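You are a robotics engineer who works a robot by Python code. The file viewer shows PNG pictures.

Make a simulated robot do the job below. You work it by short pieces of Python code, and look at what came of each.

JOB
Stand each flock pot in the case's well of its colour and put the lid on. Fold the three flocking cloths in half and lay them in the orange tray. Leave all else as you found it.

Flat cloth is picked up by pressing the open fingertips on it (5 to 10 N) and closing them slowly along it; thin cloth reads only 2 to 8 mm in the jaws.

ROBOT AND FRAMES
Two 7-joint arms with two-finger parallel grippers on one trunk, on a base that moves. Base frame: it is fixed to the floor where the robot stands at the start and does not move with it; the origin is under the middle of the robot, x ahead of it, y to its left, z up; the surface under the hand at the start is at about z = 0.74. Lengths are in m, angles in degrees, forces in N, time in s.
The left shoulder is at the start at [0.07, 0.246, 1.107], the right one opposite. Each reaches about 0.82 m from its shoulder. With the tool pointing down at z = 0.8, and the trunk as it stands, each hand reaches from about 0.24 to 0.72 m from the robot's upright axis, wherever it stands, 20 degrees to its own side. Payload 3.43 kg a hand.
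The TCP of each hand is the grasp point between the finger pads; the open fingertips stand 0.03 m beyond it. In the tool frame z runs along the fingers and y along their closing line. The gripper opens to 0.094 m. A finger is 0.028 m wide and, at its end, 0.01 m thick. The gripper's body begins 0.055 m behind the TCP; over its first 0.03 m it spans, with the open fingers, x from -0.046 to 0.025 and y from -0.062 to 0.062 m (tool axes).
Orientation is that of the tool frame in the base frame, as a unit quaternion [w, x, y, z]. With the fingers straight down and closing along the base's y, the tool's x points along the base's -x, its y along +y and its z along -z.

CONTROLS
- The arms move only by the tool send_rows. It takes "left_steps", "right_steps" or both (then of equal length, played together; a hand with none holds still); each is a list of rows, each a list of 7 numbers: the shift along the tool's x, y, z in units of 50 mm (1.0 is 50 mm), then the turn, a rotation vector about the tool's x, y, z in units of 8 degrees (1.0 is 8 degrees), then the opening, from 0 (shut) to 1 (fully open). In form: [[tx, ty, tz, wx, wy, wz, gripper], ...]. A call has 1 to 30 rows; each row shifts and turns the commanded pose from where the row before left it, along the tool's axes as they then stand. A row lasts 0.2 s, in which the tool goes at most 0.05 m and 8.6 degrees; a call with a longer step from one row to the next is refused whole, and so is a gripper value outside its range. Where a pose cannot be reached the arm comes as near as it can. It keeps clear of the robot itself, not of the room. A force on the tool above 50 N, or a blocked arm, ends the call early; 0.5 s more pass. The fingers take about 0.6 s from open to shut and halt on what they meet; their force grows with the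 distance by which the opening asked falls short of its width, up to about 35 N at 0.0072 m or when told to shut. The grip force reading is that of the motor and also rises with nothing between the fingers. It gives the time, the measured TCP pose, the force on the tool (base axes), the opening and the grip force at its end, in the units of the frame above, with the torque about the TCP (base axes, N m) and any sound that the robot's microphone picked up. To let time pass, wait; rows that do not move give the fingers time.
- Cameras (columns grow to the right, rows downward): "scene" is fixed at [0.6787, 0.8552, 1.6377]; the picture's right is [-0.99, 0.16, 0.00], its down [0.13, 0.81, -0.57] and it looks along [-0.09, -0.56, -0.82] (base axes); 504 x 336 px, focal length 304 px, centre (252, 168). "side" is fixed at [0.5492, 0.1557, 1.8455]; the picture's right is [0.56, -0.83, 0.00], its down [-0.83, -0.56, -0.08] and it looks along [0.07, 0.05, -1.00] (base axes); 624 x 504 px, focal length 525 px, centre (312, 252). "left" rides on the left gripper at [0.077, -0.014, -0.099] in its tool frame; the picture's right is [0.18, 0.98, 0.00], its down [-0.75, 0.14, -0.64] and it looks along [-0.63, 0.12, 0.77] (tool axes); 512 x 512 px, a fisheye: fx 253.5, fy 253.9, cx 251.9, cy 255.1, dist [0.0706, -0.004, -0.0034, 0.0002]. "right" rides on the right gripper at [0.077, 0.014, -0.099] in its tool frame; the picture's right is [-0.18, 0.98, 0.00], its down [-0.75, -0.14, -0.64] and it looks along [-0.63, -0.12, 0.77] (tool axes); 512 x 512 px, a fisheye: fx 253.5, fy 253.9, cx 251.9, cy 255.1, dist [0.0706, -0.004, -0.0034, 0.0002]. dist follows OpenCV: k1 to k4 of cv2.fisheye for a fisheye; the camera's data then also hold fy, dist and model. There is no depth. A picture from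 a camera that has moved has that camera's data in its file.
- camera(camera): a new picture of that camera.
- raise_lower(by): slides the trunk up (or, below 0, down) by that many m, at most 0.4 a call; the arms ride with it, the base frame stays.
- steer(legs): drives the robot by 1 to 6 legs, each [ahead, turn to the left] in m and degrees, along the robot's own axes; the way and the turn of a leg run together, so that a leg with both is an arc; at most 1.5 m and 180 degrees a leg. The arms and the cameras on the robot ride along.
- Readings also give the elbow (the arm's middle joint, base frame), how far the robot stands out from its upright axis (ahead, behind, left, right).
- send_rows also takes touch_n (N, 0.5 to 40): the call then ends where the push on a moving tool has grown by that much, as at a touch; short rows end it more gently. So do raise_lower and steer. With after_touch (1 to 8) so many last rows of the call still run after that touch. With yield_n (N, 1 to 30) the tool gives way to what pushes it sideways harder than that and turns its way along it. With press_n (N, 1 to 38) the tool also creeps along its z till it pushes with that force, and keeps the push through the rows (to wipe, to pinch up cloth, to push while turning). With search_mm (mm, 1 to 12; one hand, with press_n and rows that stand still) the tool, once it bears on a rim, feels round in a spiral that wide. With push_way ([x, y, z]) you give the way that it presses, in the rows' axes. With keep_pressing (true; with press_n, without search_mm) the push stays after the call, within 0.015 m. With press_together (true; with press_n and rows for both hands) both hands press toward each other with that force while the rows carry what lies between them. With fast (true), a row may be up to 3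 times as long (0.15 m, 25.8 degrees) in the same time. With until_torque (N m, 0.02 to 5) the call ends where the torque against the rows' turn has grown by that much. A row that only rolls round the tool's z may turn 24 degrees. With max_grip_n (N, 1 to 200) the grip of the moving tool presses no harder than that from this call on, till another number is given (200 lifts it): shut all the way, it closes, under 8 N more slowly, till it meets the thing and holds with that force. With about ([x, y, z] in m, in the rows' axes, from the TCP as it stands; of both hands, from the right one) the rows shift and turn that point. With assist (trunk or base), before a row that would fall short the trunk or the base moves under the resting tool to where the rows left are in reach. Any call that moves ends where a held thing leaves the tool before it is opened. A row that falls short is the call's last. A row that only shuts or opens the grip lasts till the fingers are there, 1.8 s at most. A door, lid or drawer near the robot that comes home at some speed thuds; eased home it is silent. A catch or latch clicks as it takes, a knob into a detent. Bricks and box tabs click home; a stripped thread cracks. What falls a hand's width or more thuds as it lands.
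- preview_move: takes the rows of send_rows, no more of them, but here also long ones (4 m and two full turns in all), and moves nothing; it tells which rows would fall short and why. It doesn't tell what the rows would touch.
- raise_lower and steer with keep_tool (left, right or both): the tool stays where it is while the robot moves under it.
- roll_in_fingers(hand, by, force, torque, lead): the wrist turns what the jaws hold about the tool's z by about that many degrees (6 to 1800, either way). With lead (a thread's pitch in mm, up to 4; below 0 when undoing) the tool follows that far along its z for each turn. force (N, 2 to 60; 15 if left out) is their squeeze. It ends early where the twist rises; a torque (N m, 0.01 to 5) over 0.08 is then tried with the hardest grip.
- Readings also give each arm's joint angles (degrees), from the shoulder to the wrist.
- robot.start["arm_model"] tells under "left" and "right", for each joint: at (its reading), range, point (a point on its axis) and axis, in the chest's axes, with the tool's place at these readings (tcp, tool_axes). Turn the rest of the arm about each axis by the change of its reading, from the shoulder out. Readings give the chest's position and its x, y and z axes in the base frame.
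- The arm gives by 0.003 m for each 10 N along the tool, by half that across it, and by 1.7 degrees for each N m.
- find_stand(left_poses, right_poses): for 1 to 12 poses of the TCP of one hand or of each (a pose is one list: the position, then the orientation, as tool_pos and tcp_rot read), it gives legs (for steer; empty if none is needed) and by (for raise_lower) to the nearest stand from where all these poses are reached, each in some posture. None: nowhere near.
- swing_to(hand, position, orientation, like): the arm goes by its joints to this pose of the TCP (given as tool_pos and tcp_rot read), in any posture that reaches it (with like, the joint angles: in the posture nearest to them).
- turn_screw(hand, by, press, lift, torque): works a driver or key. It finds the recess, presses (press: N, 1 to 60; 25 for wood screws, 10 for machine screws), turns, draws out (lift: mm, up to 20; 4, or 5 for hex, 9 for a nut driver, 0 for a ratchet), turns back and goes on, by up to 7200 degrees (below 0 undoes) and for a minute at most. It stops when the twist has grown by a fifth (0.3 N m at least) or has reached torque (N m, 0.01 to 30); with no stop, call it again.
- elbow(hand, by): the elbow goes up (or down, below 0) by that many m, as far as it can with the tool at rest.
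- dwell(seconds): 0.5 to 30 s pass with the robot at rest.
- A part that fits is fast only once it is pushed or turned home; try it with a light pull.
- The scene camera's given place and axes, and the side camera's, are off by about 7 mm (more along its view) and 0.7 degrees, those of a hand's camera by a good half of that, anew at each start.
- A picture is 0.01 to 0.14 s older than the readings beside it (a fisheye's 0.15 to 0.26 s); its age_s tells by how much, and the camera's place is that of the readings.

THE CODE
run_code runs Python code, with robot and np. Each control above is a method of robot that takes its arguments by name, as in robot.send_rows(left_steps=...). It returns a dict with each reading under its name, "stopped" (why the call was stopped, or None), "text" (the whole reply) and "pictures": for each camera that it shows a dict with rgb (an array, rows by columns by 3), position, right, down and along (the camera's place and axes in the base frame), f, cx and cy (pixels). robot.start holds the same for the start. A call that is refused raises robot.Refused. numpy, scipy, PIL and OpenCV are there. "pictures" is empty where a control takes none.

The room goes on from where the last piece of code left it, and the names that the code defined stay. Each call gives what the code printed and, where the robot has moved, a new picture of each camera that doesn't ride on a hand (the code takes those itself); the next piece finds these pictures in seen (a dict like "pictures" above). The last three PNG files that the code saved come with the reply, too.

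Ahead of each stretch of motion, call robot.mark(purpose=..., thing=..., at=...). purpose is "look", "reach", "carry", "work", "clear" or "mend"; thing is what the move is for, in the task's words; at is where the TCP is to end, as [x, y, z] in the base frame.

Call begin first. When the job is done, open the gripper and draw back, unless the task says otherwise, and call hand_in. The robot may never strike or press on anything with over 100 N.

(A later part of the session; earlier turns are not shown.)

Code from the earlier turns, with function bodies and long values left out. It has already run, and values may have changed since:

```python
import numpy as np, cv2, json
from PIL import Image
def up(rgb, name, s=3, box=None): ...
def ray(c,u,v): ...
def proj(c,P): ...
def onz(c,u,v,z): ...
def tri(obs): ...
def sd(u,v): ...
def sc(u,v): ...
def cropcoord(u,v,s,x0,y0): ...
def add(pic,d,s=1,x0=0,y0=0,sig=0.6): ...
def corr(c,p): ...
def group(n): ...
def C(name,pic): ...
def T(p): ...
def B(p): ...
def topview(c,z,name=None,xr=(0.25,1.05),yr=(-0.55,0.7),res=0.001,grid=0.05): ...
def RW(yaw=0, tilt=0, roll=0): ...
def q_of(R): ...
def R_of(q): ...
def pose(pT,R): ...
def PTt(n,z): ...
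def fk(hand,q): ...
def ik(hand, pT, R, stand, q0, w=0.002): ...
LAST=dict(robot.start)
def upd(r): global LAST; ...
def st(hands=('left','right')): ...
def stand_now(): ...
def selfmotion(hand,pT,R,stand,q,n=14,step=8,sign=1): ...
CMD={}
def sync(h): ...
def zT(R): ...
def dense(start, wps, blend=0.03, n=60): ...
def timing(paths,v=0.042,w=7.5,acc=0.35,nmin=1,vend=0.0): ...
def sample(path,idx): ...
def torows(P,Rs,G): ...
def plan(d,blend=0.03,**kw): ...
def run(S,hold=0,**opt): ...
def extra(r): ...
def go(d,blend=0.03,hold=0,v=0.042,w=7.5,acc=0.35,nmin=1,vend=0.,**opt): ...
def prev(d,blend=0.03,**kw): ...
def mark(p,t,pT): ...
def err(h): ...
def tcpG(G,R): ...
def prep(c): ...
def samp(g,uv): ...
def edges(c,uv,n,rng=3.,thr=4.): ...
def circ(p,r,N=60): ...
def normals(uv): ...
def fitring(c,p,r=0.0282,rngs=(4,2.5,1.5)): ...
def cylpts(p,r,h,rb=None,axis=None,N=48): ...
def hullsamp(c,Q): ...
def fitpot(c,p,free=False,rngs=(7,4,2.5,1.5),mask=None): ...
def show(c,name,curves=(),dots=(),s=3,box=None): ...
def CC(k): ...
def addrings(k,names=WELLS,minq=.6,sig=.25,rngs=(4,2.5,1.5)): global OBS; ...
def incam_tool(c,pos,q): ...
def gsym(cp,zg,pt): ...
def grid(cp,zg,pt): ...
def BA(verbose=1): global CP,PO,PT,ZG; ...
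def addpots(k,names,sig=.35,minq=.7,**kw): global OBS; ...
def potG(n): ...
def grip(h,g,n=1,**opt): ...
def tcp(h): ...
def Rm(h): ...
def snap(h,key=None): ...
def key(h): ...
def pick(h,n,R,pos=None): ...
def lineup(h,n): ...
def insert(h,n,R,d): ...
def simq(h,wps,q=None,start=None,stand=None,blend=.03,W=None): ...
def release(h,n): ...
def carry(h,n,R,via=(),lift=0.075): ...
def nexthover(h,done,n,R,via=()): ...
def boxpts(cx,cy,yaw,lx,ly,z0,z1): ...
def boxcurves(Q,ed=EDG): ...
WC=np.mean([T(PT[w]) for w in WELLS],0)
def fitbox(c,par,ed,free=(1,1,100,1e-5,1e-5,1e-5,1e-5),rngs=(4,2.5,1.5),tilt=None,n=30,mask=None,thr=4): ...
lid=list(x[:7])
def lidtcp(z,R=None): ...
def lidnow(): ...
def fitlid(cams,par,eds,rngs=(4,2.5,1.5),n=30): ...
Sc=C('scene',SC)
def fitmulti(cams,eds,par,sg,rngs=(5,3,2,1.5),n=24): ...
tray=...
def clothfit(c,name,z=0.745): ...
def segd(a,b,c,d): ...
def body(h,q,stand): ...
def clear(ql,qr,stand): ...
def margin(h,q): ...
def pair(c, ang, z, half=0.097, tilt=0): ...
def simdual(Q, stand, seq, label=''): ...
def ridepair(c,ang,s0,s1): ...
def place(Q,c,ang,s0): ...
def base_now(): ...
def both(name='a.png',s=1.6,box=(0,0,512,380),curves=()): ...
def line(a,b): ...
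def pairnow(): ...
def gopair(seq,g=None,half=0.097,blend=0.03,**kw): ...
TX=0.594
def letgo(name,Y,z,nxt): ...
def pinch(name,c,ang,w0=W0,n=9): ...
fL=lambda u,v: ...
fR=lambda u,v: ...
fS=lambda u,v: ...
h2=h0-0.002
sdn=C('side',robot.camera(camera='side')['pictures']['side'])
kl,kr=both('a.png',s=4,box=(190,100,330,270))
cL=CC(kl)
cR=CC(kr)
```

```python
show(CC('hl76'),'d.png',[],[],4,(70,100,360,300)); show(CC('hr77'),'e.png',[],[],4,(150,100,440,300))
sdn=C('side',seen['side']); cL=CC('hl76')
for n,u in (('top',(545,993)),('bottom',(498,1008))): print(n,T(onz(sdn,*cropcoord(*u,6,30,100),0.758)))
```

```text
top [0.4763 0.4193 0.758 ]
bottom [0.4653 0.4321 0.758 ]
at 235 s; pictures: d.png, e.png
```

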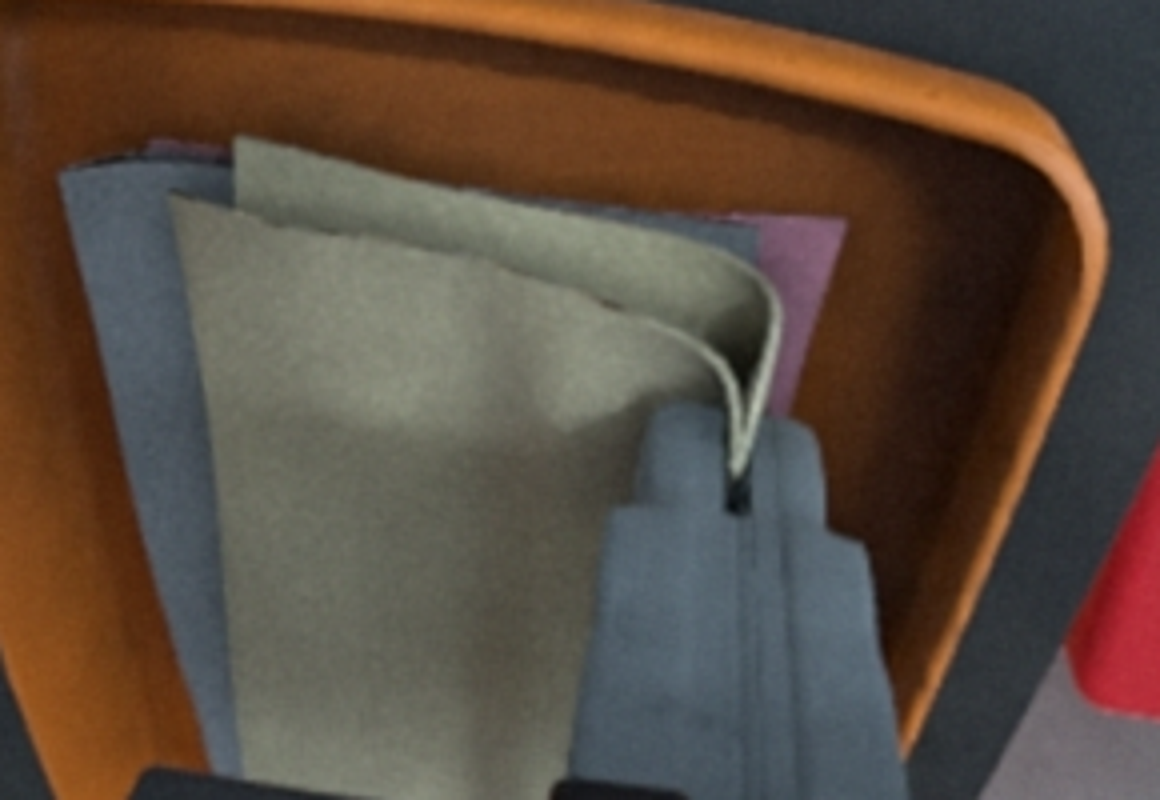

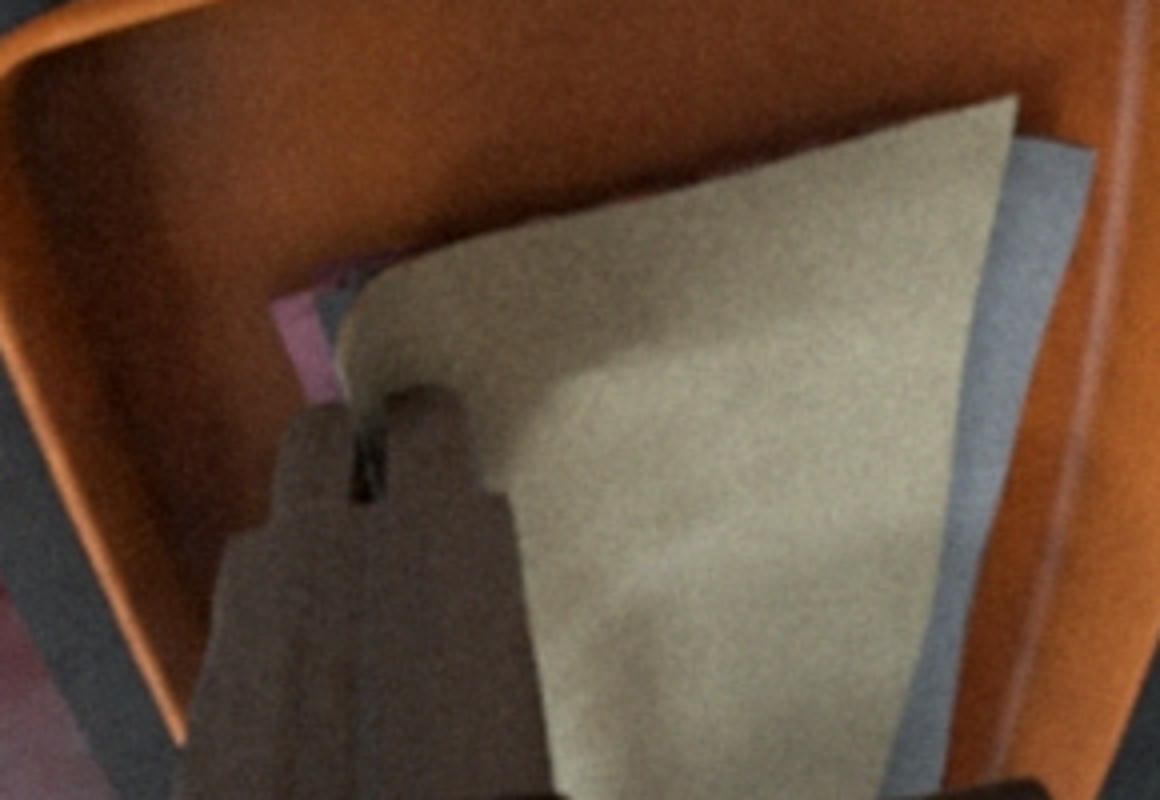

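```python
fin=((0.485,0.36),152,0.90,0,1.0)
simdual({h:LAST[h+'_joint angles'] for h in('left','right')},stand_now(),[((TX,.526),181,.766,12),((TX,.55),181,.82,8),fin[:4]],'retreat')
mark('clear','tan flocking cloth',pair(*fin[:3])['left'][0])
r=upd(robot.send_rows(left_steps=[[0,0,0,0,0,0,.16]],right_steps=[[0,0,0,0,0,0,.16]])); extra(r)
for h in CMD: CMD[h][2]=.16
gopair([((TX,.535),181,.773,12,.16),((TX,.545),181,.790,12,.16),((TX,.548),181,.835,6,.25),fin],half=h2,blend=[0.004,0.008,0.02],v=0.025,acc=0.15,hold=2); st()
kl,kr=both('d.png',s=1.8,box=(0,0,512,380))
pc=robot.camera(camera='side')['pictures']['side']; pd=robot.camera(camera='scene')['pictures']['scene']
Image.fromarray(np.hstack([topview(C('side',pc),0.758,None,(0.42,0.78),(0.35,0.59),0.0004),topview(C('scene',pd),0.758,None,(0.42,0.78),(0.35,0.59),0.0004)])).save('e.png')
```

```text
retreat err 0.0 gap 0.064 ('wr', 'wr') wallY -0.023 {'left': (23, 2), 'right': (7, 1)} 
    L [128.  13.  61. 116. -41. -71.  17.] R [163.  19.  15. 135. -25. -46. -40.]
  > left joints allow a turn about the tool's z of: [200.0, -180.0]
  > right joints allow a turn about the tool's z of: [270.0, -110.0]
  > left joints allow a turn about the tool's z of: [240.0, -180.0]
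  > right joints allow a turn about the tool's z of: [270.0, -170.0]
t 244.9 stopped None base [0.19, 0.1401, 71.3] chest [0.1894, 0.1404, 1.107]
left T [0.4015 0.4041 0.9293] z_ax [ 0.006 -0.002 -1.   ] y_ax [0.471 0.882 0.001] F [ 0.2  0.5 -0.3] M [-0.04  0.02  0.  ] w 0.0941 gf 0.0 
    q [127.8, 12.7, 61.1, 115.5, -41.1, -70.6, 16.5] elbow [0.12  0.507 1.272]
right T [0.5683 0.3156 0.9291] z_ax [ 0.003 -0.003 -1.   ] y_ax [-0.467 -0.884  0.001] F [ 0.7  0.5 -0.2] M [-0.06  0.1   0.  ] w 0.0936 gf 0.2 
    q [163.0, 19.8, 15.6, 134.6, -25.7, -46.3, -39.2] elbow [0.594 0.085 1.362]
hl78 hr79
at 245 s; pictures: scene, side, d.png, e.png
```

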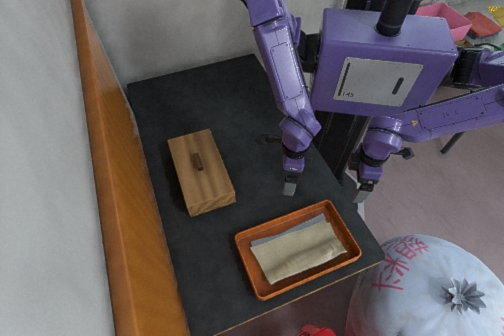

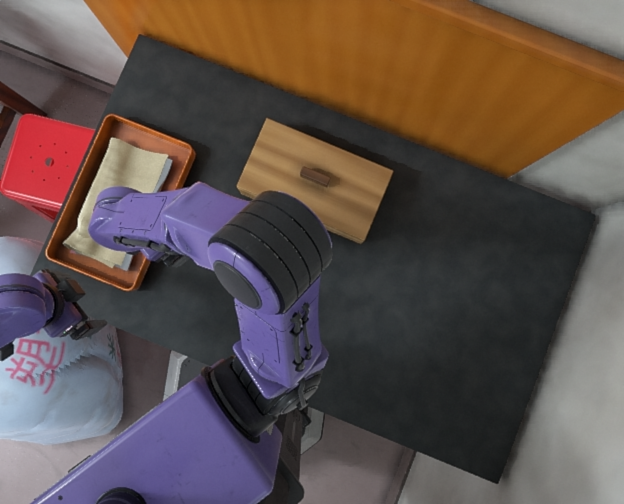

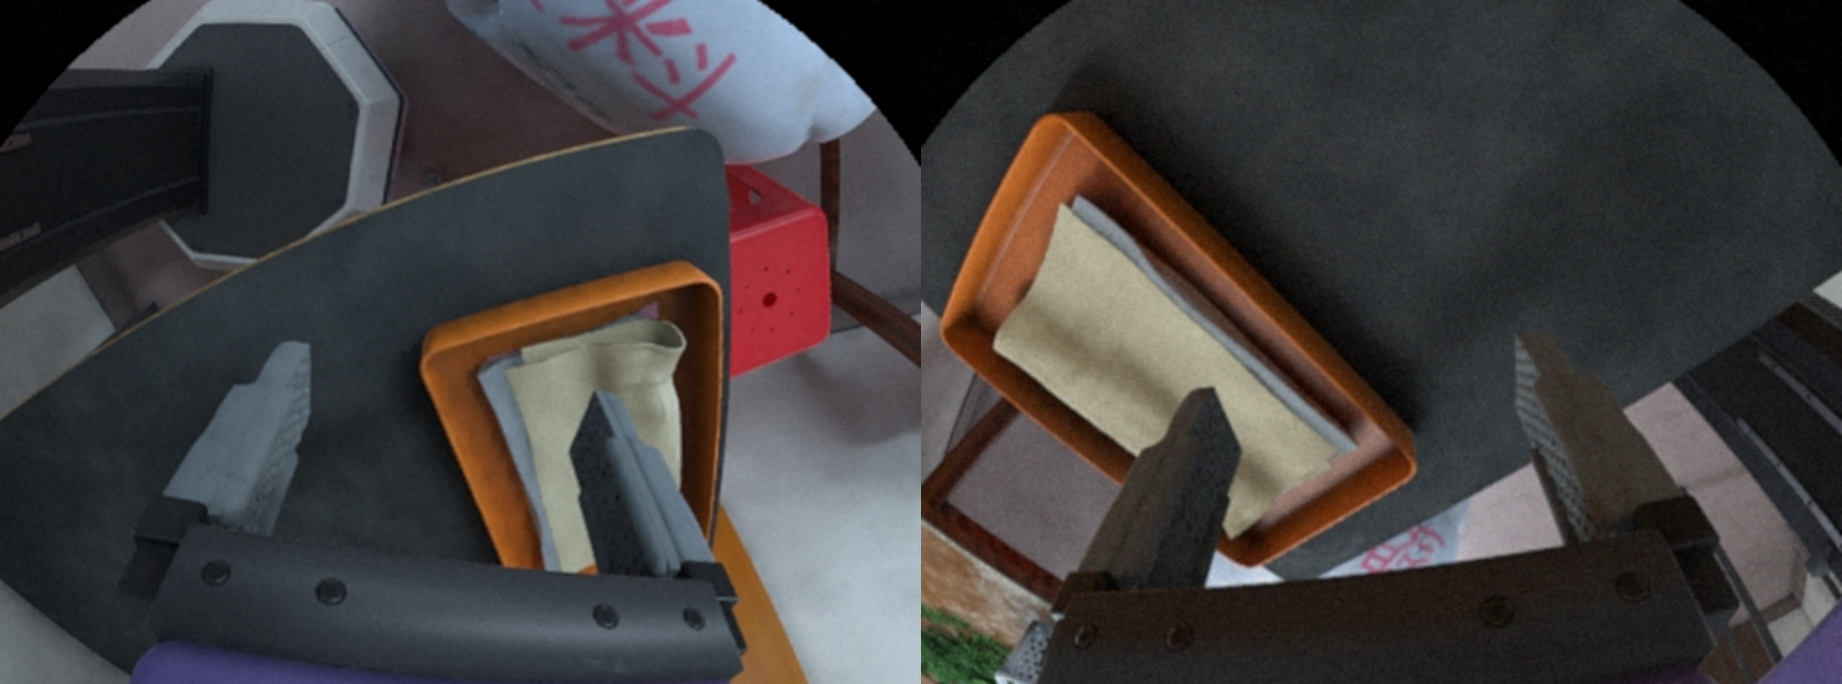

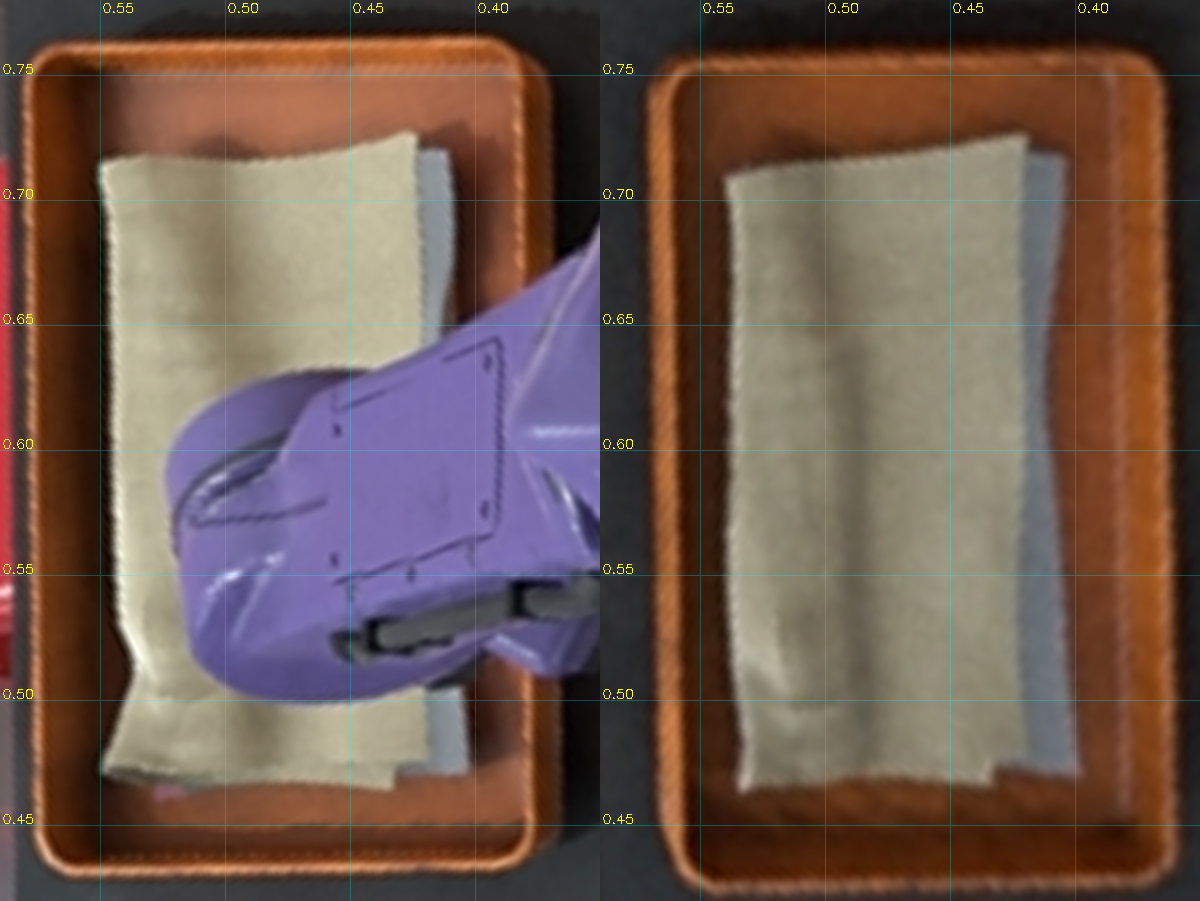

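```python
cL=CC(kl); cR=CC(kr); sdn=C('side',pc); scn=C('scene',pd)
show(cL,'d.png',[],[],7,(225,135,415,290))
def tv2(c,u,v,z=0.758): return proj(c,B([0.78-v*0.0004,0.59-u*0.0004,z]))
for n,a,b_ in(('fold near',(103,769),(740-600,790)),('fold far',(100,165),(728-600,178)),('free far',(416,131),(1028-600,134)),('free near top',(430,757),(1028-600,766))):
    p,e=tri([(sdn,*tv2(sdn,*a)),(scn,*tv2(scn,*b_))]); print(n,T(p),e)
print('loop tip',T(tri([(cL,*cropcoord(686,342,1.8,0,0)),(sdn,*tv2(sdn,103,769))])[0]))
x,qy=fitmulti([sdn,scn,cL],[[(4,5),(5,6),(6,7)],[(4,5),(6,7),(7,4)],[(4,5),(5,6),(7,4)]],tray,[1,1,100,1e-4,1e-4,1e-4,1e-4],rngs=(2,1.5)); print('tray',x,tray,qy)
x,qy=fitmulti([sdn,scn],[[(5,6),(6,7),(7,4)],[(6,7),(7,4),(4,5)]],[WC[0],WC[1],0,lid[3],lid[4],0.754,0.8138],[1,1,100,1e-4,1e-4,1e-4,.01],rngs=(2,1.5)); print('lid',x,qy)
Image.fromarray(np.hstack([show(Sc,None,[],[],1.8),show(scn,None,[],[],1.8)])).save('e.png')
```

```text
fold near [0.4741 0.5384 0.7806] [0.0005, 0.0005]
fold far [0.7115 0.542  0.775 ] [0.0003, 0.0003]
free far [0.7269 0.4211 0.7646] [0.0003, 0.0003]
free near top [0.4757 0.4185 0.759 ] [0.0018, 0.0018]
loop tip [0.4746 0.5372 0.7824]
tray [0.597  0.4688 0.8577 0.3267 0.1955 0.7495 0.7807] [0.5973 0.4677 1.0102 0.3266 0.1955 0.7495 0.7795] 0.8425925925925926
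lid [ 0.7887  0.1155 -0.1919  0.1522  0.2766  0.754   0.814 ] 1.0
at 245 s; pictures: d.png, e.png
```

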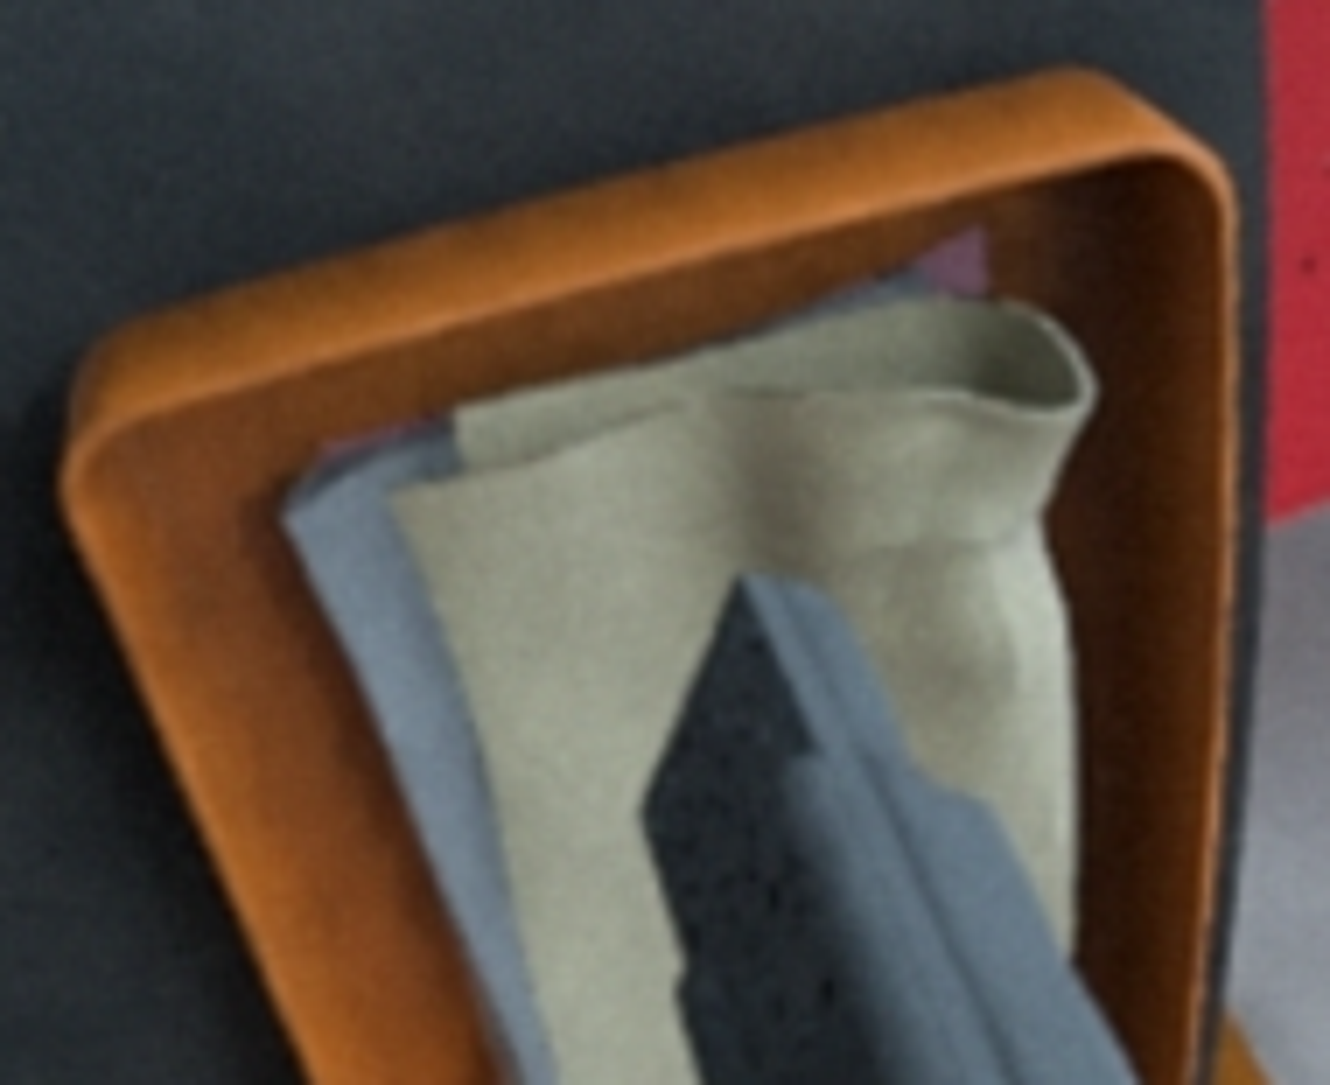

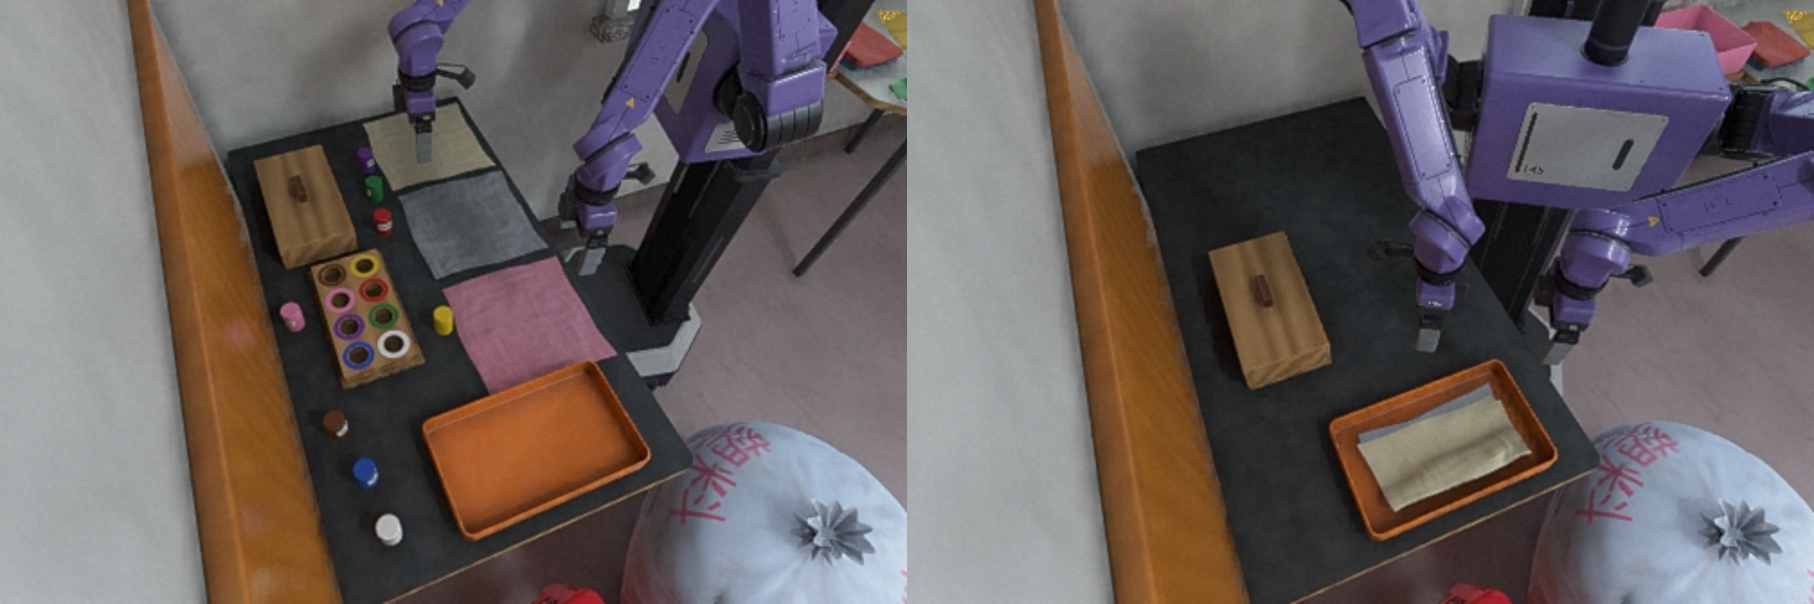

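Request:
hand_in()

```text
Handed in.
```

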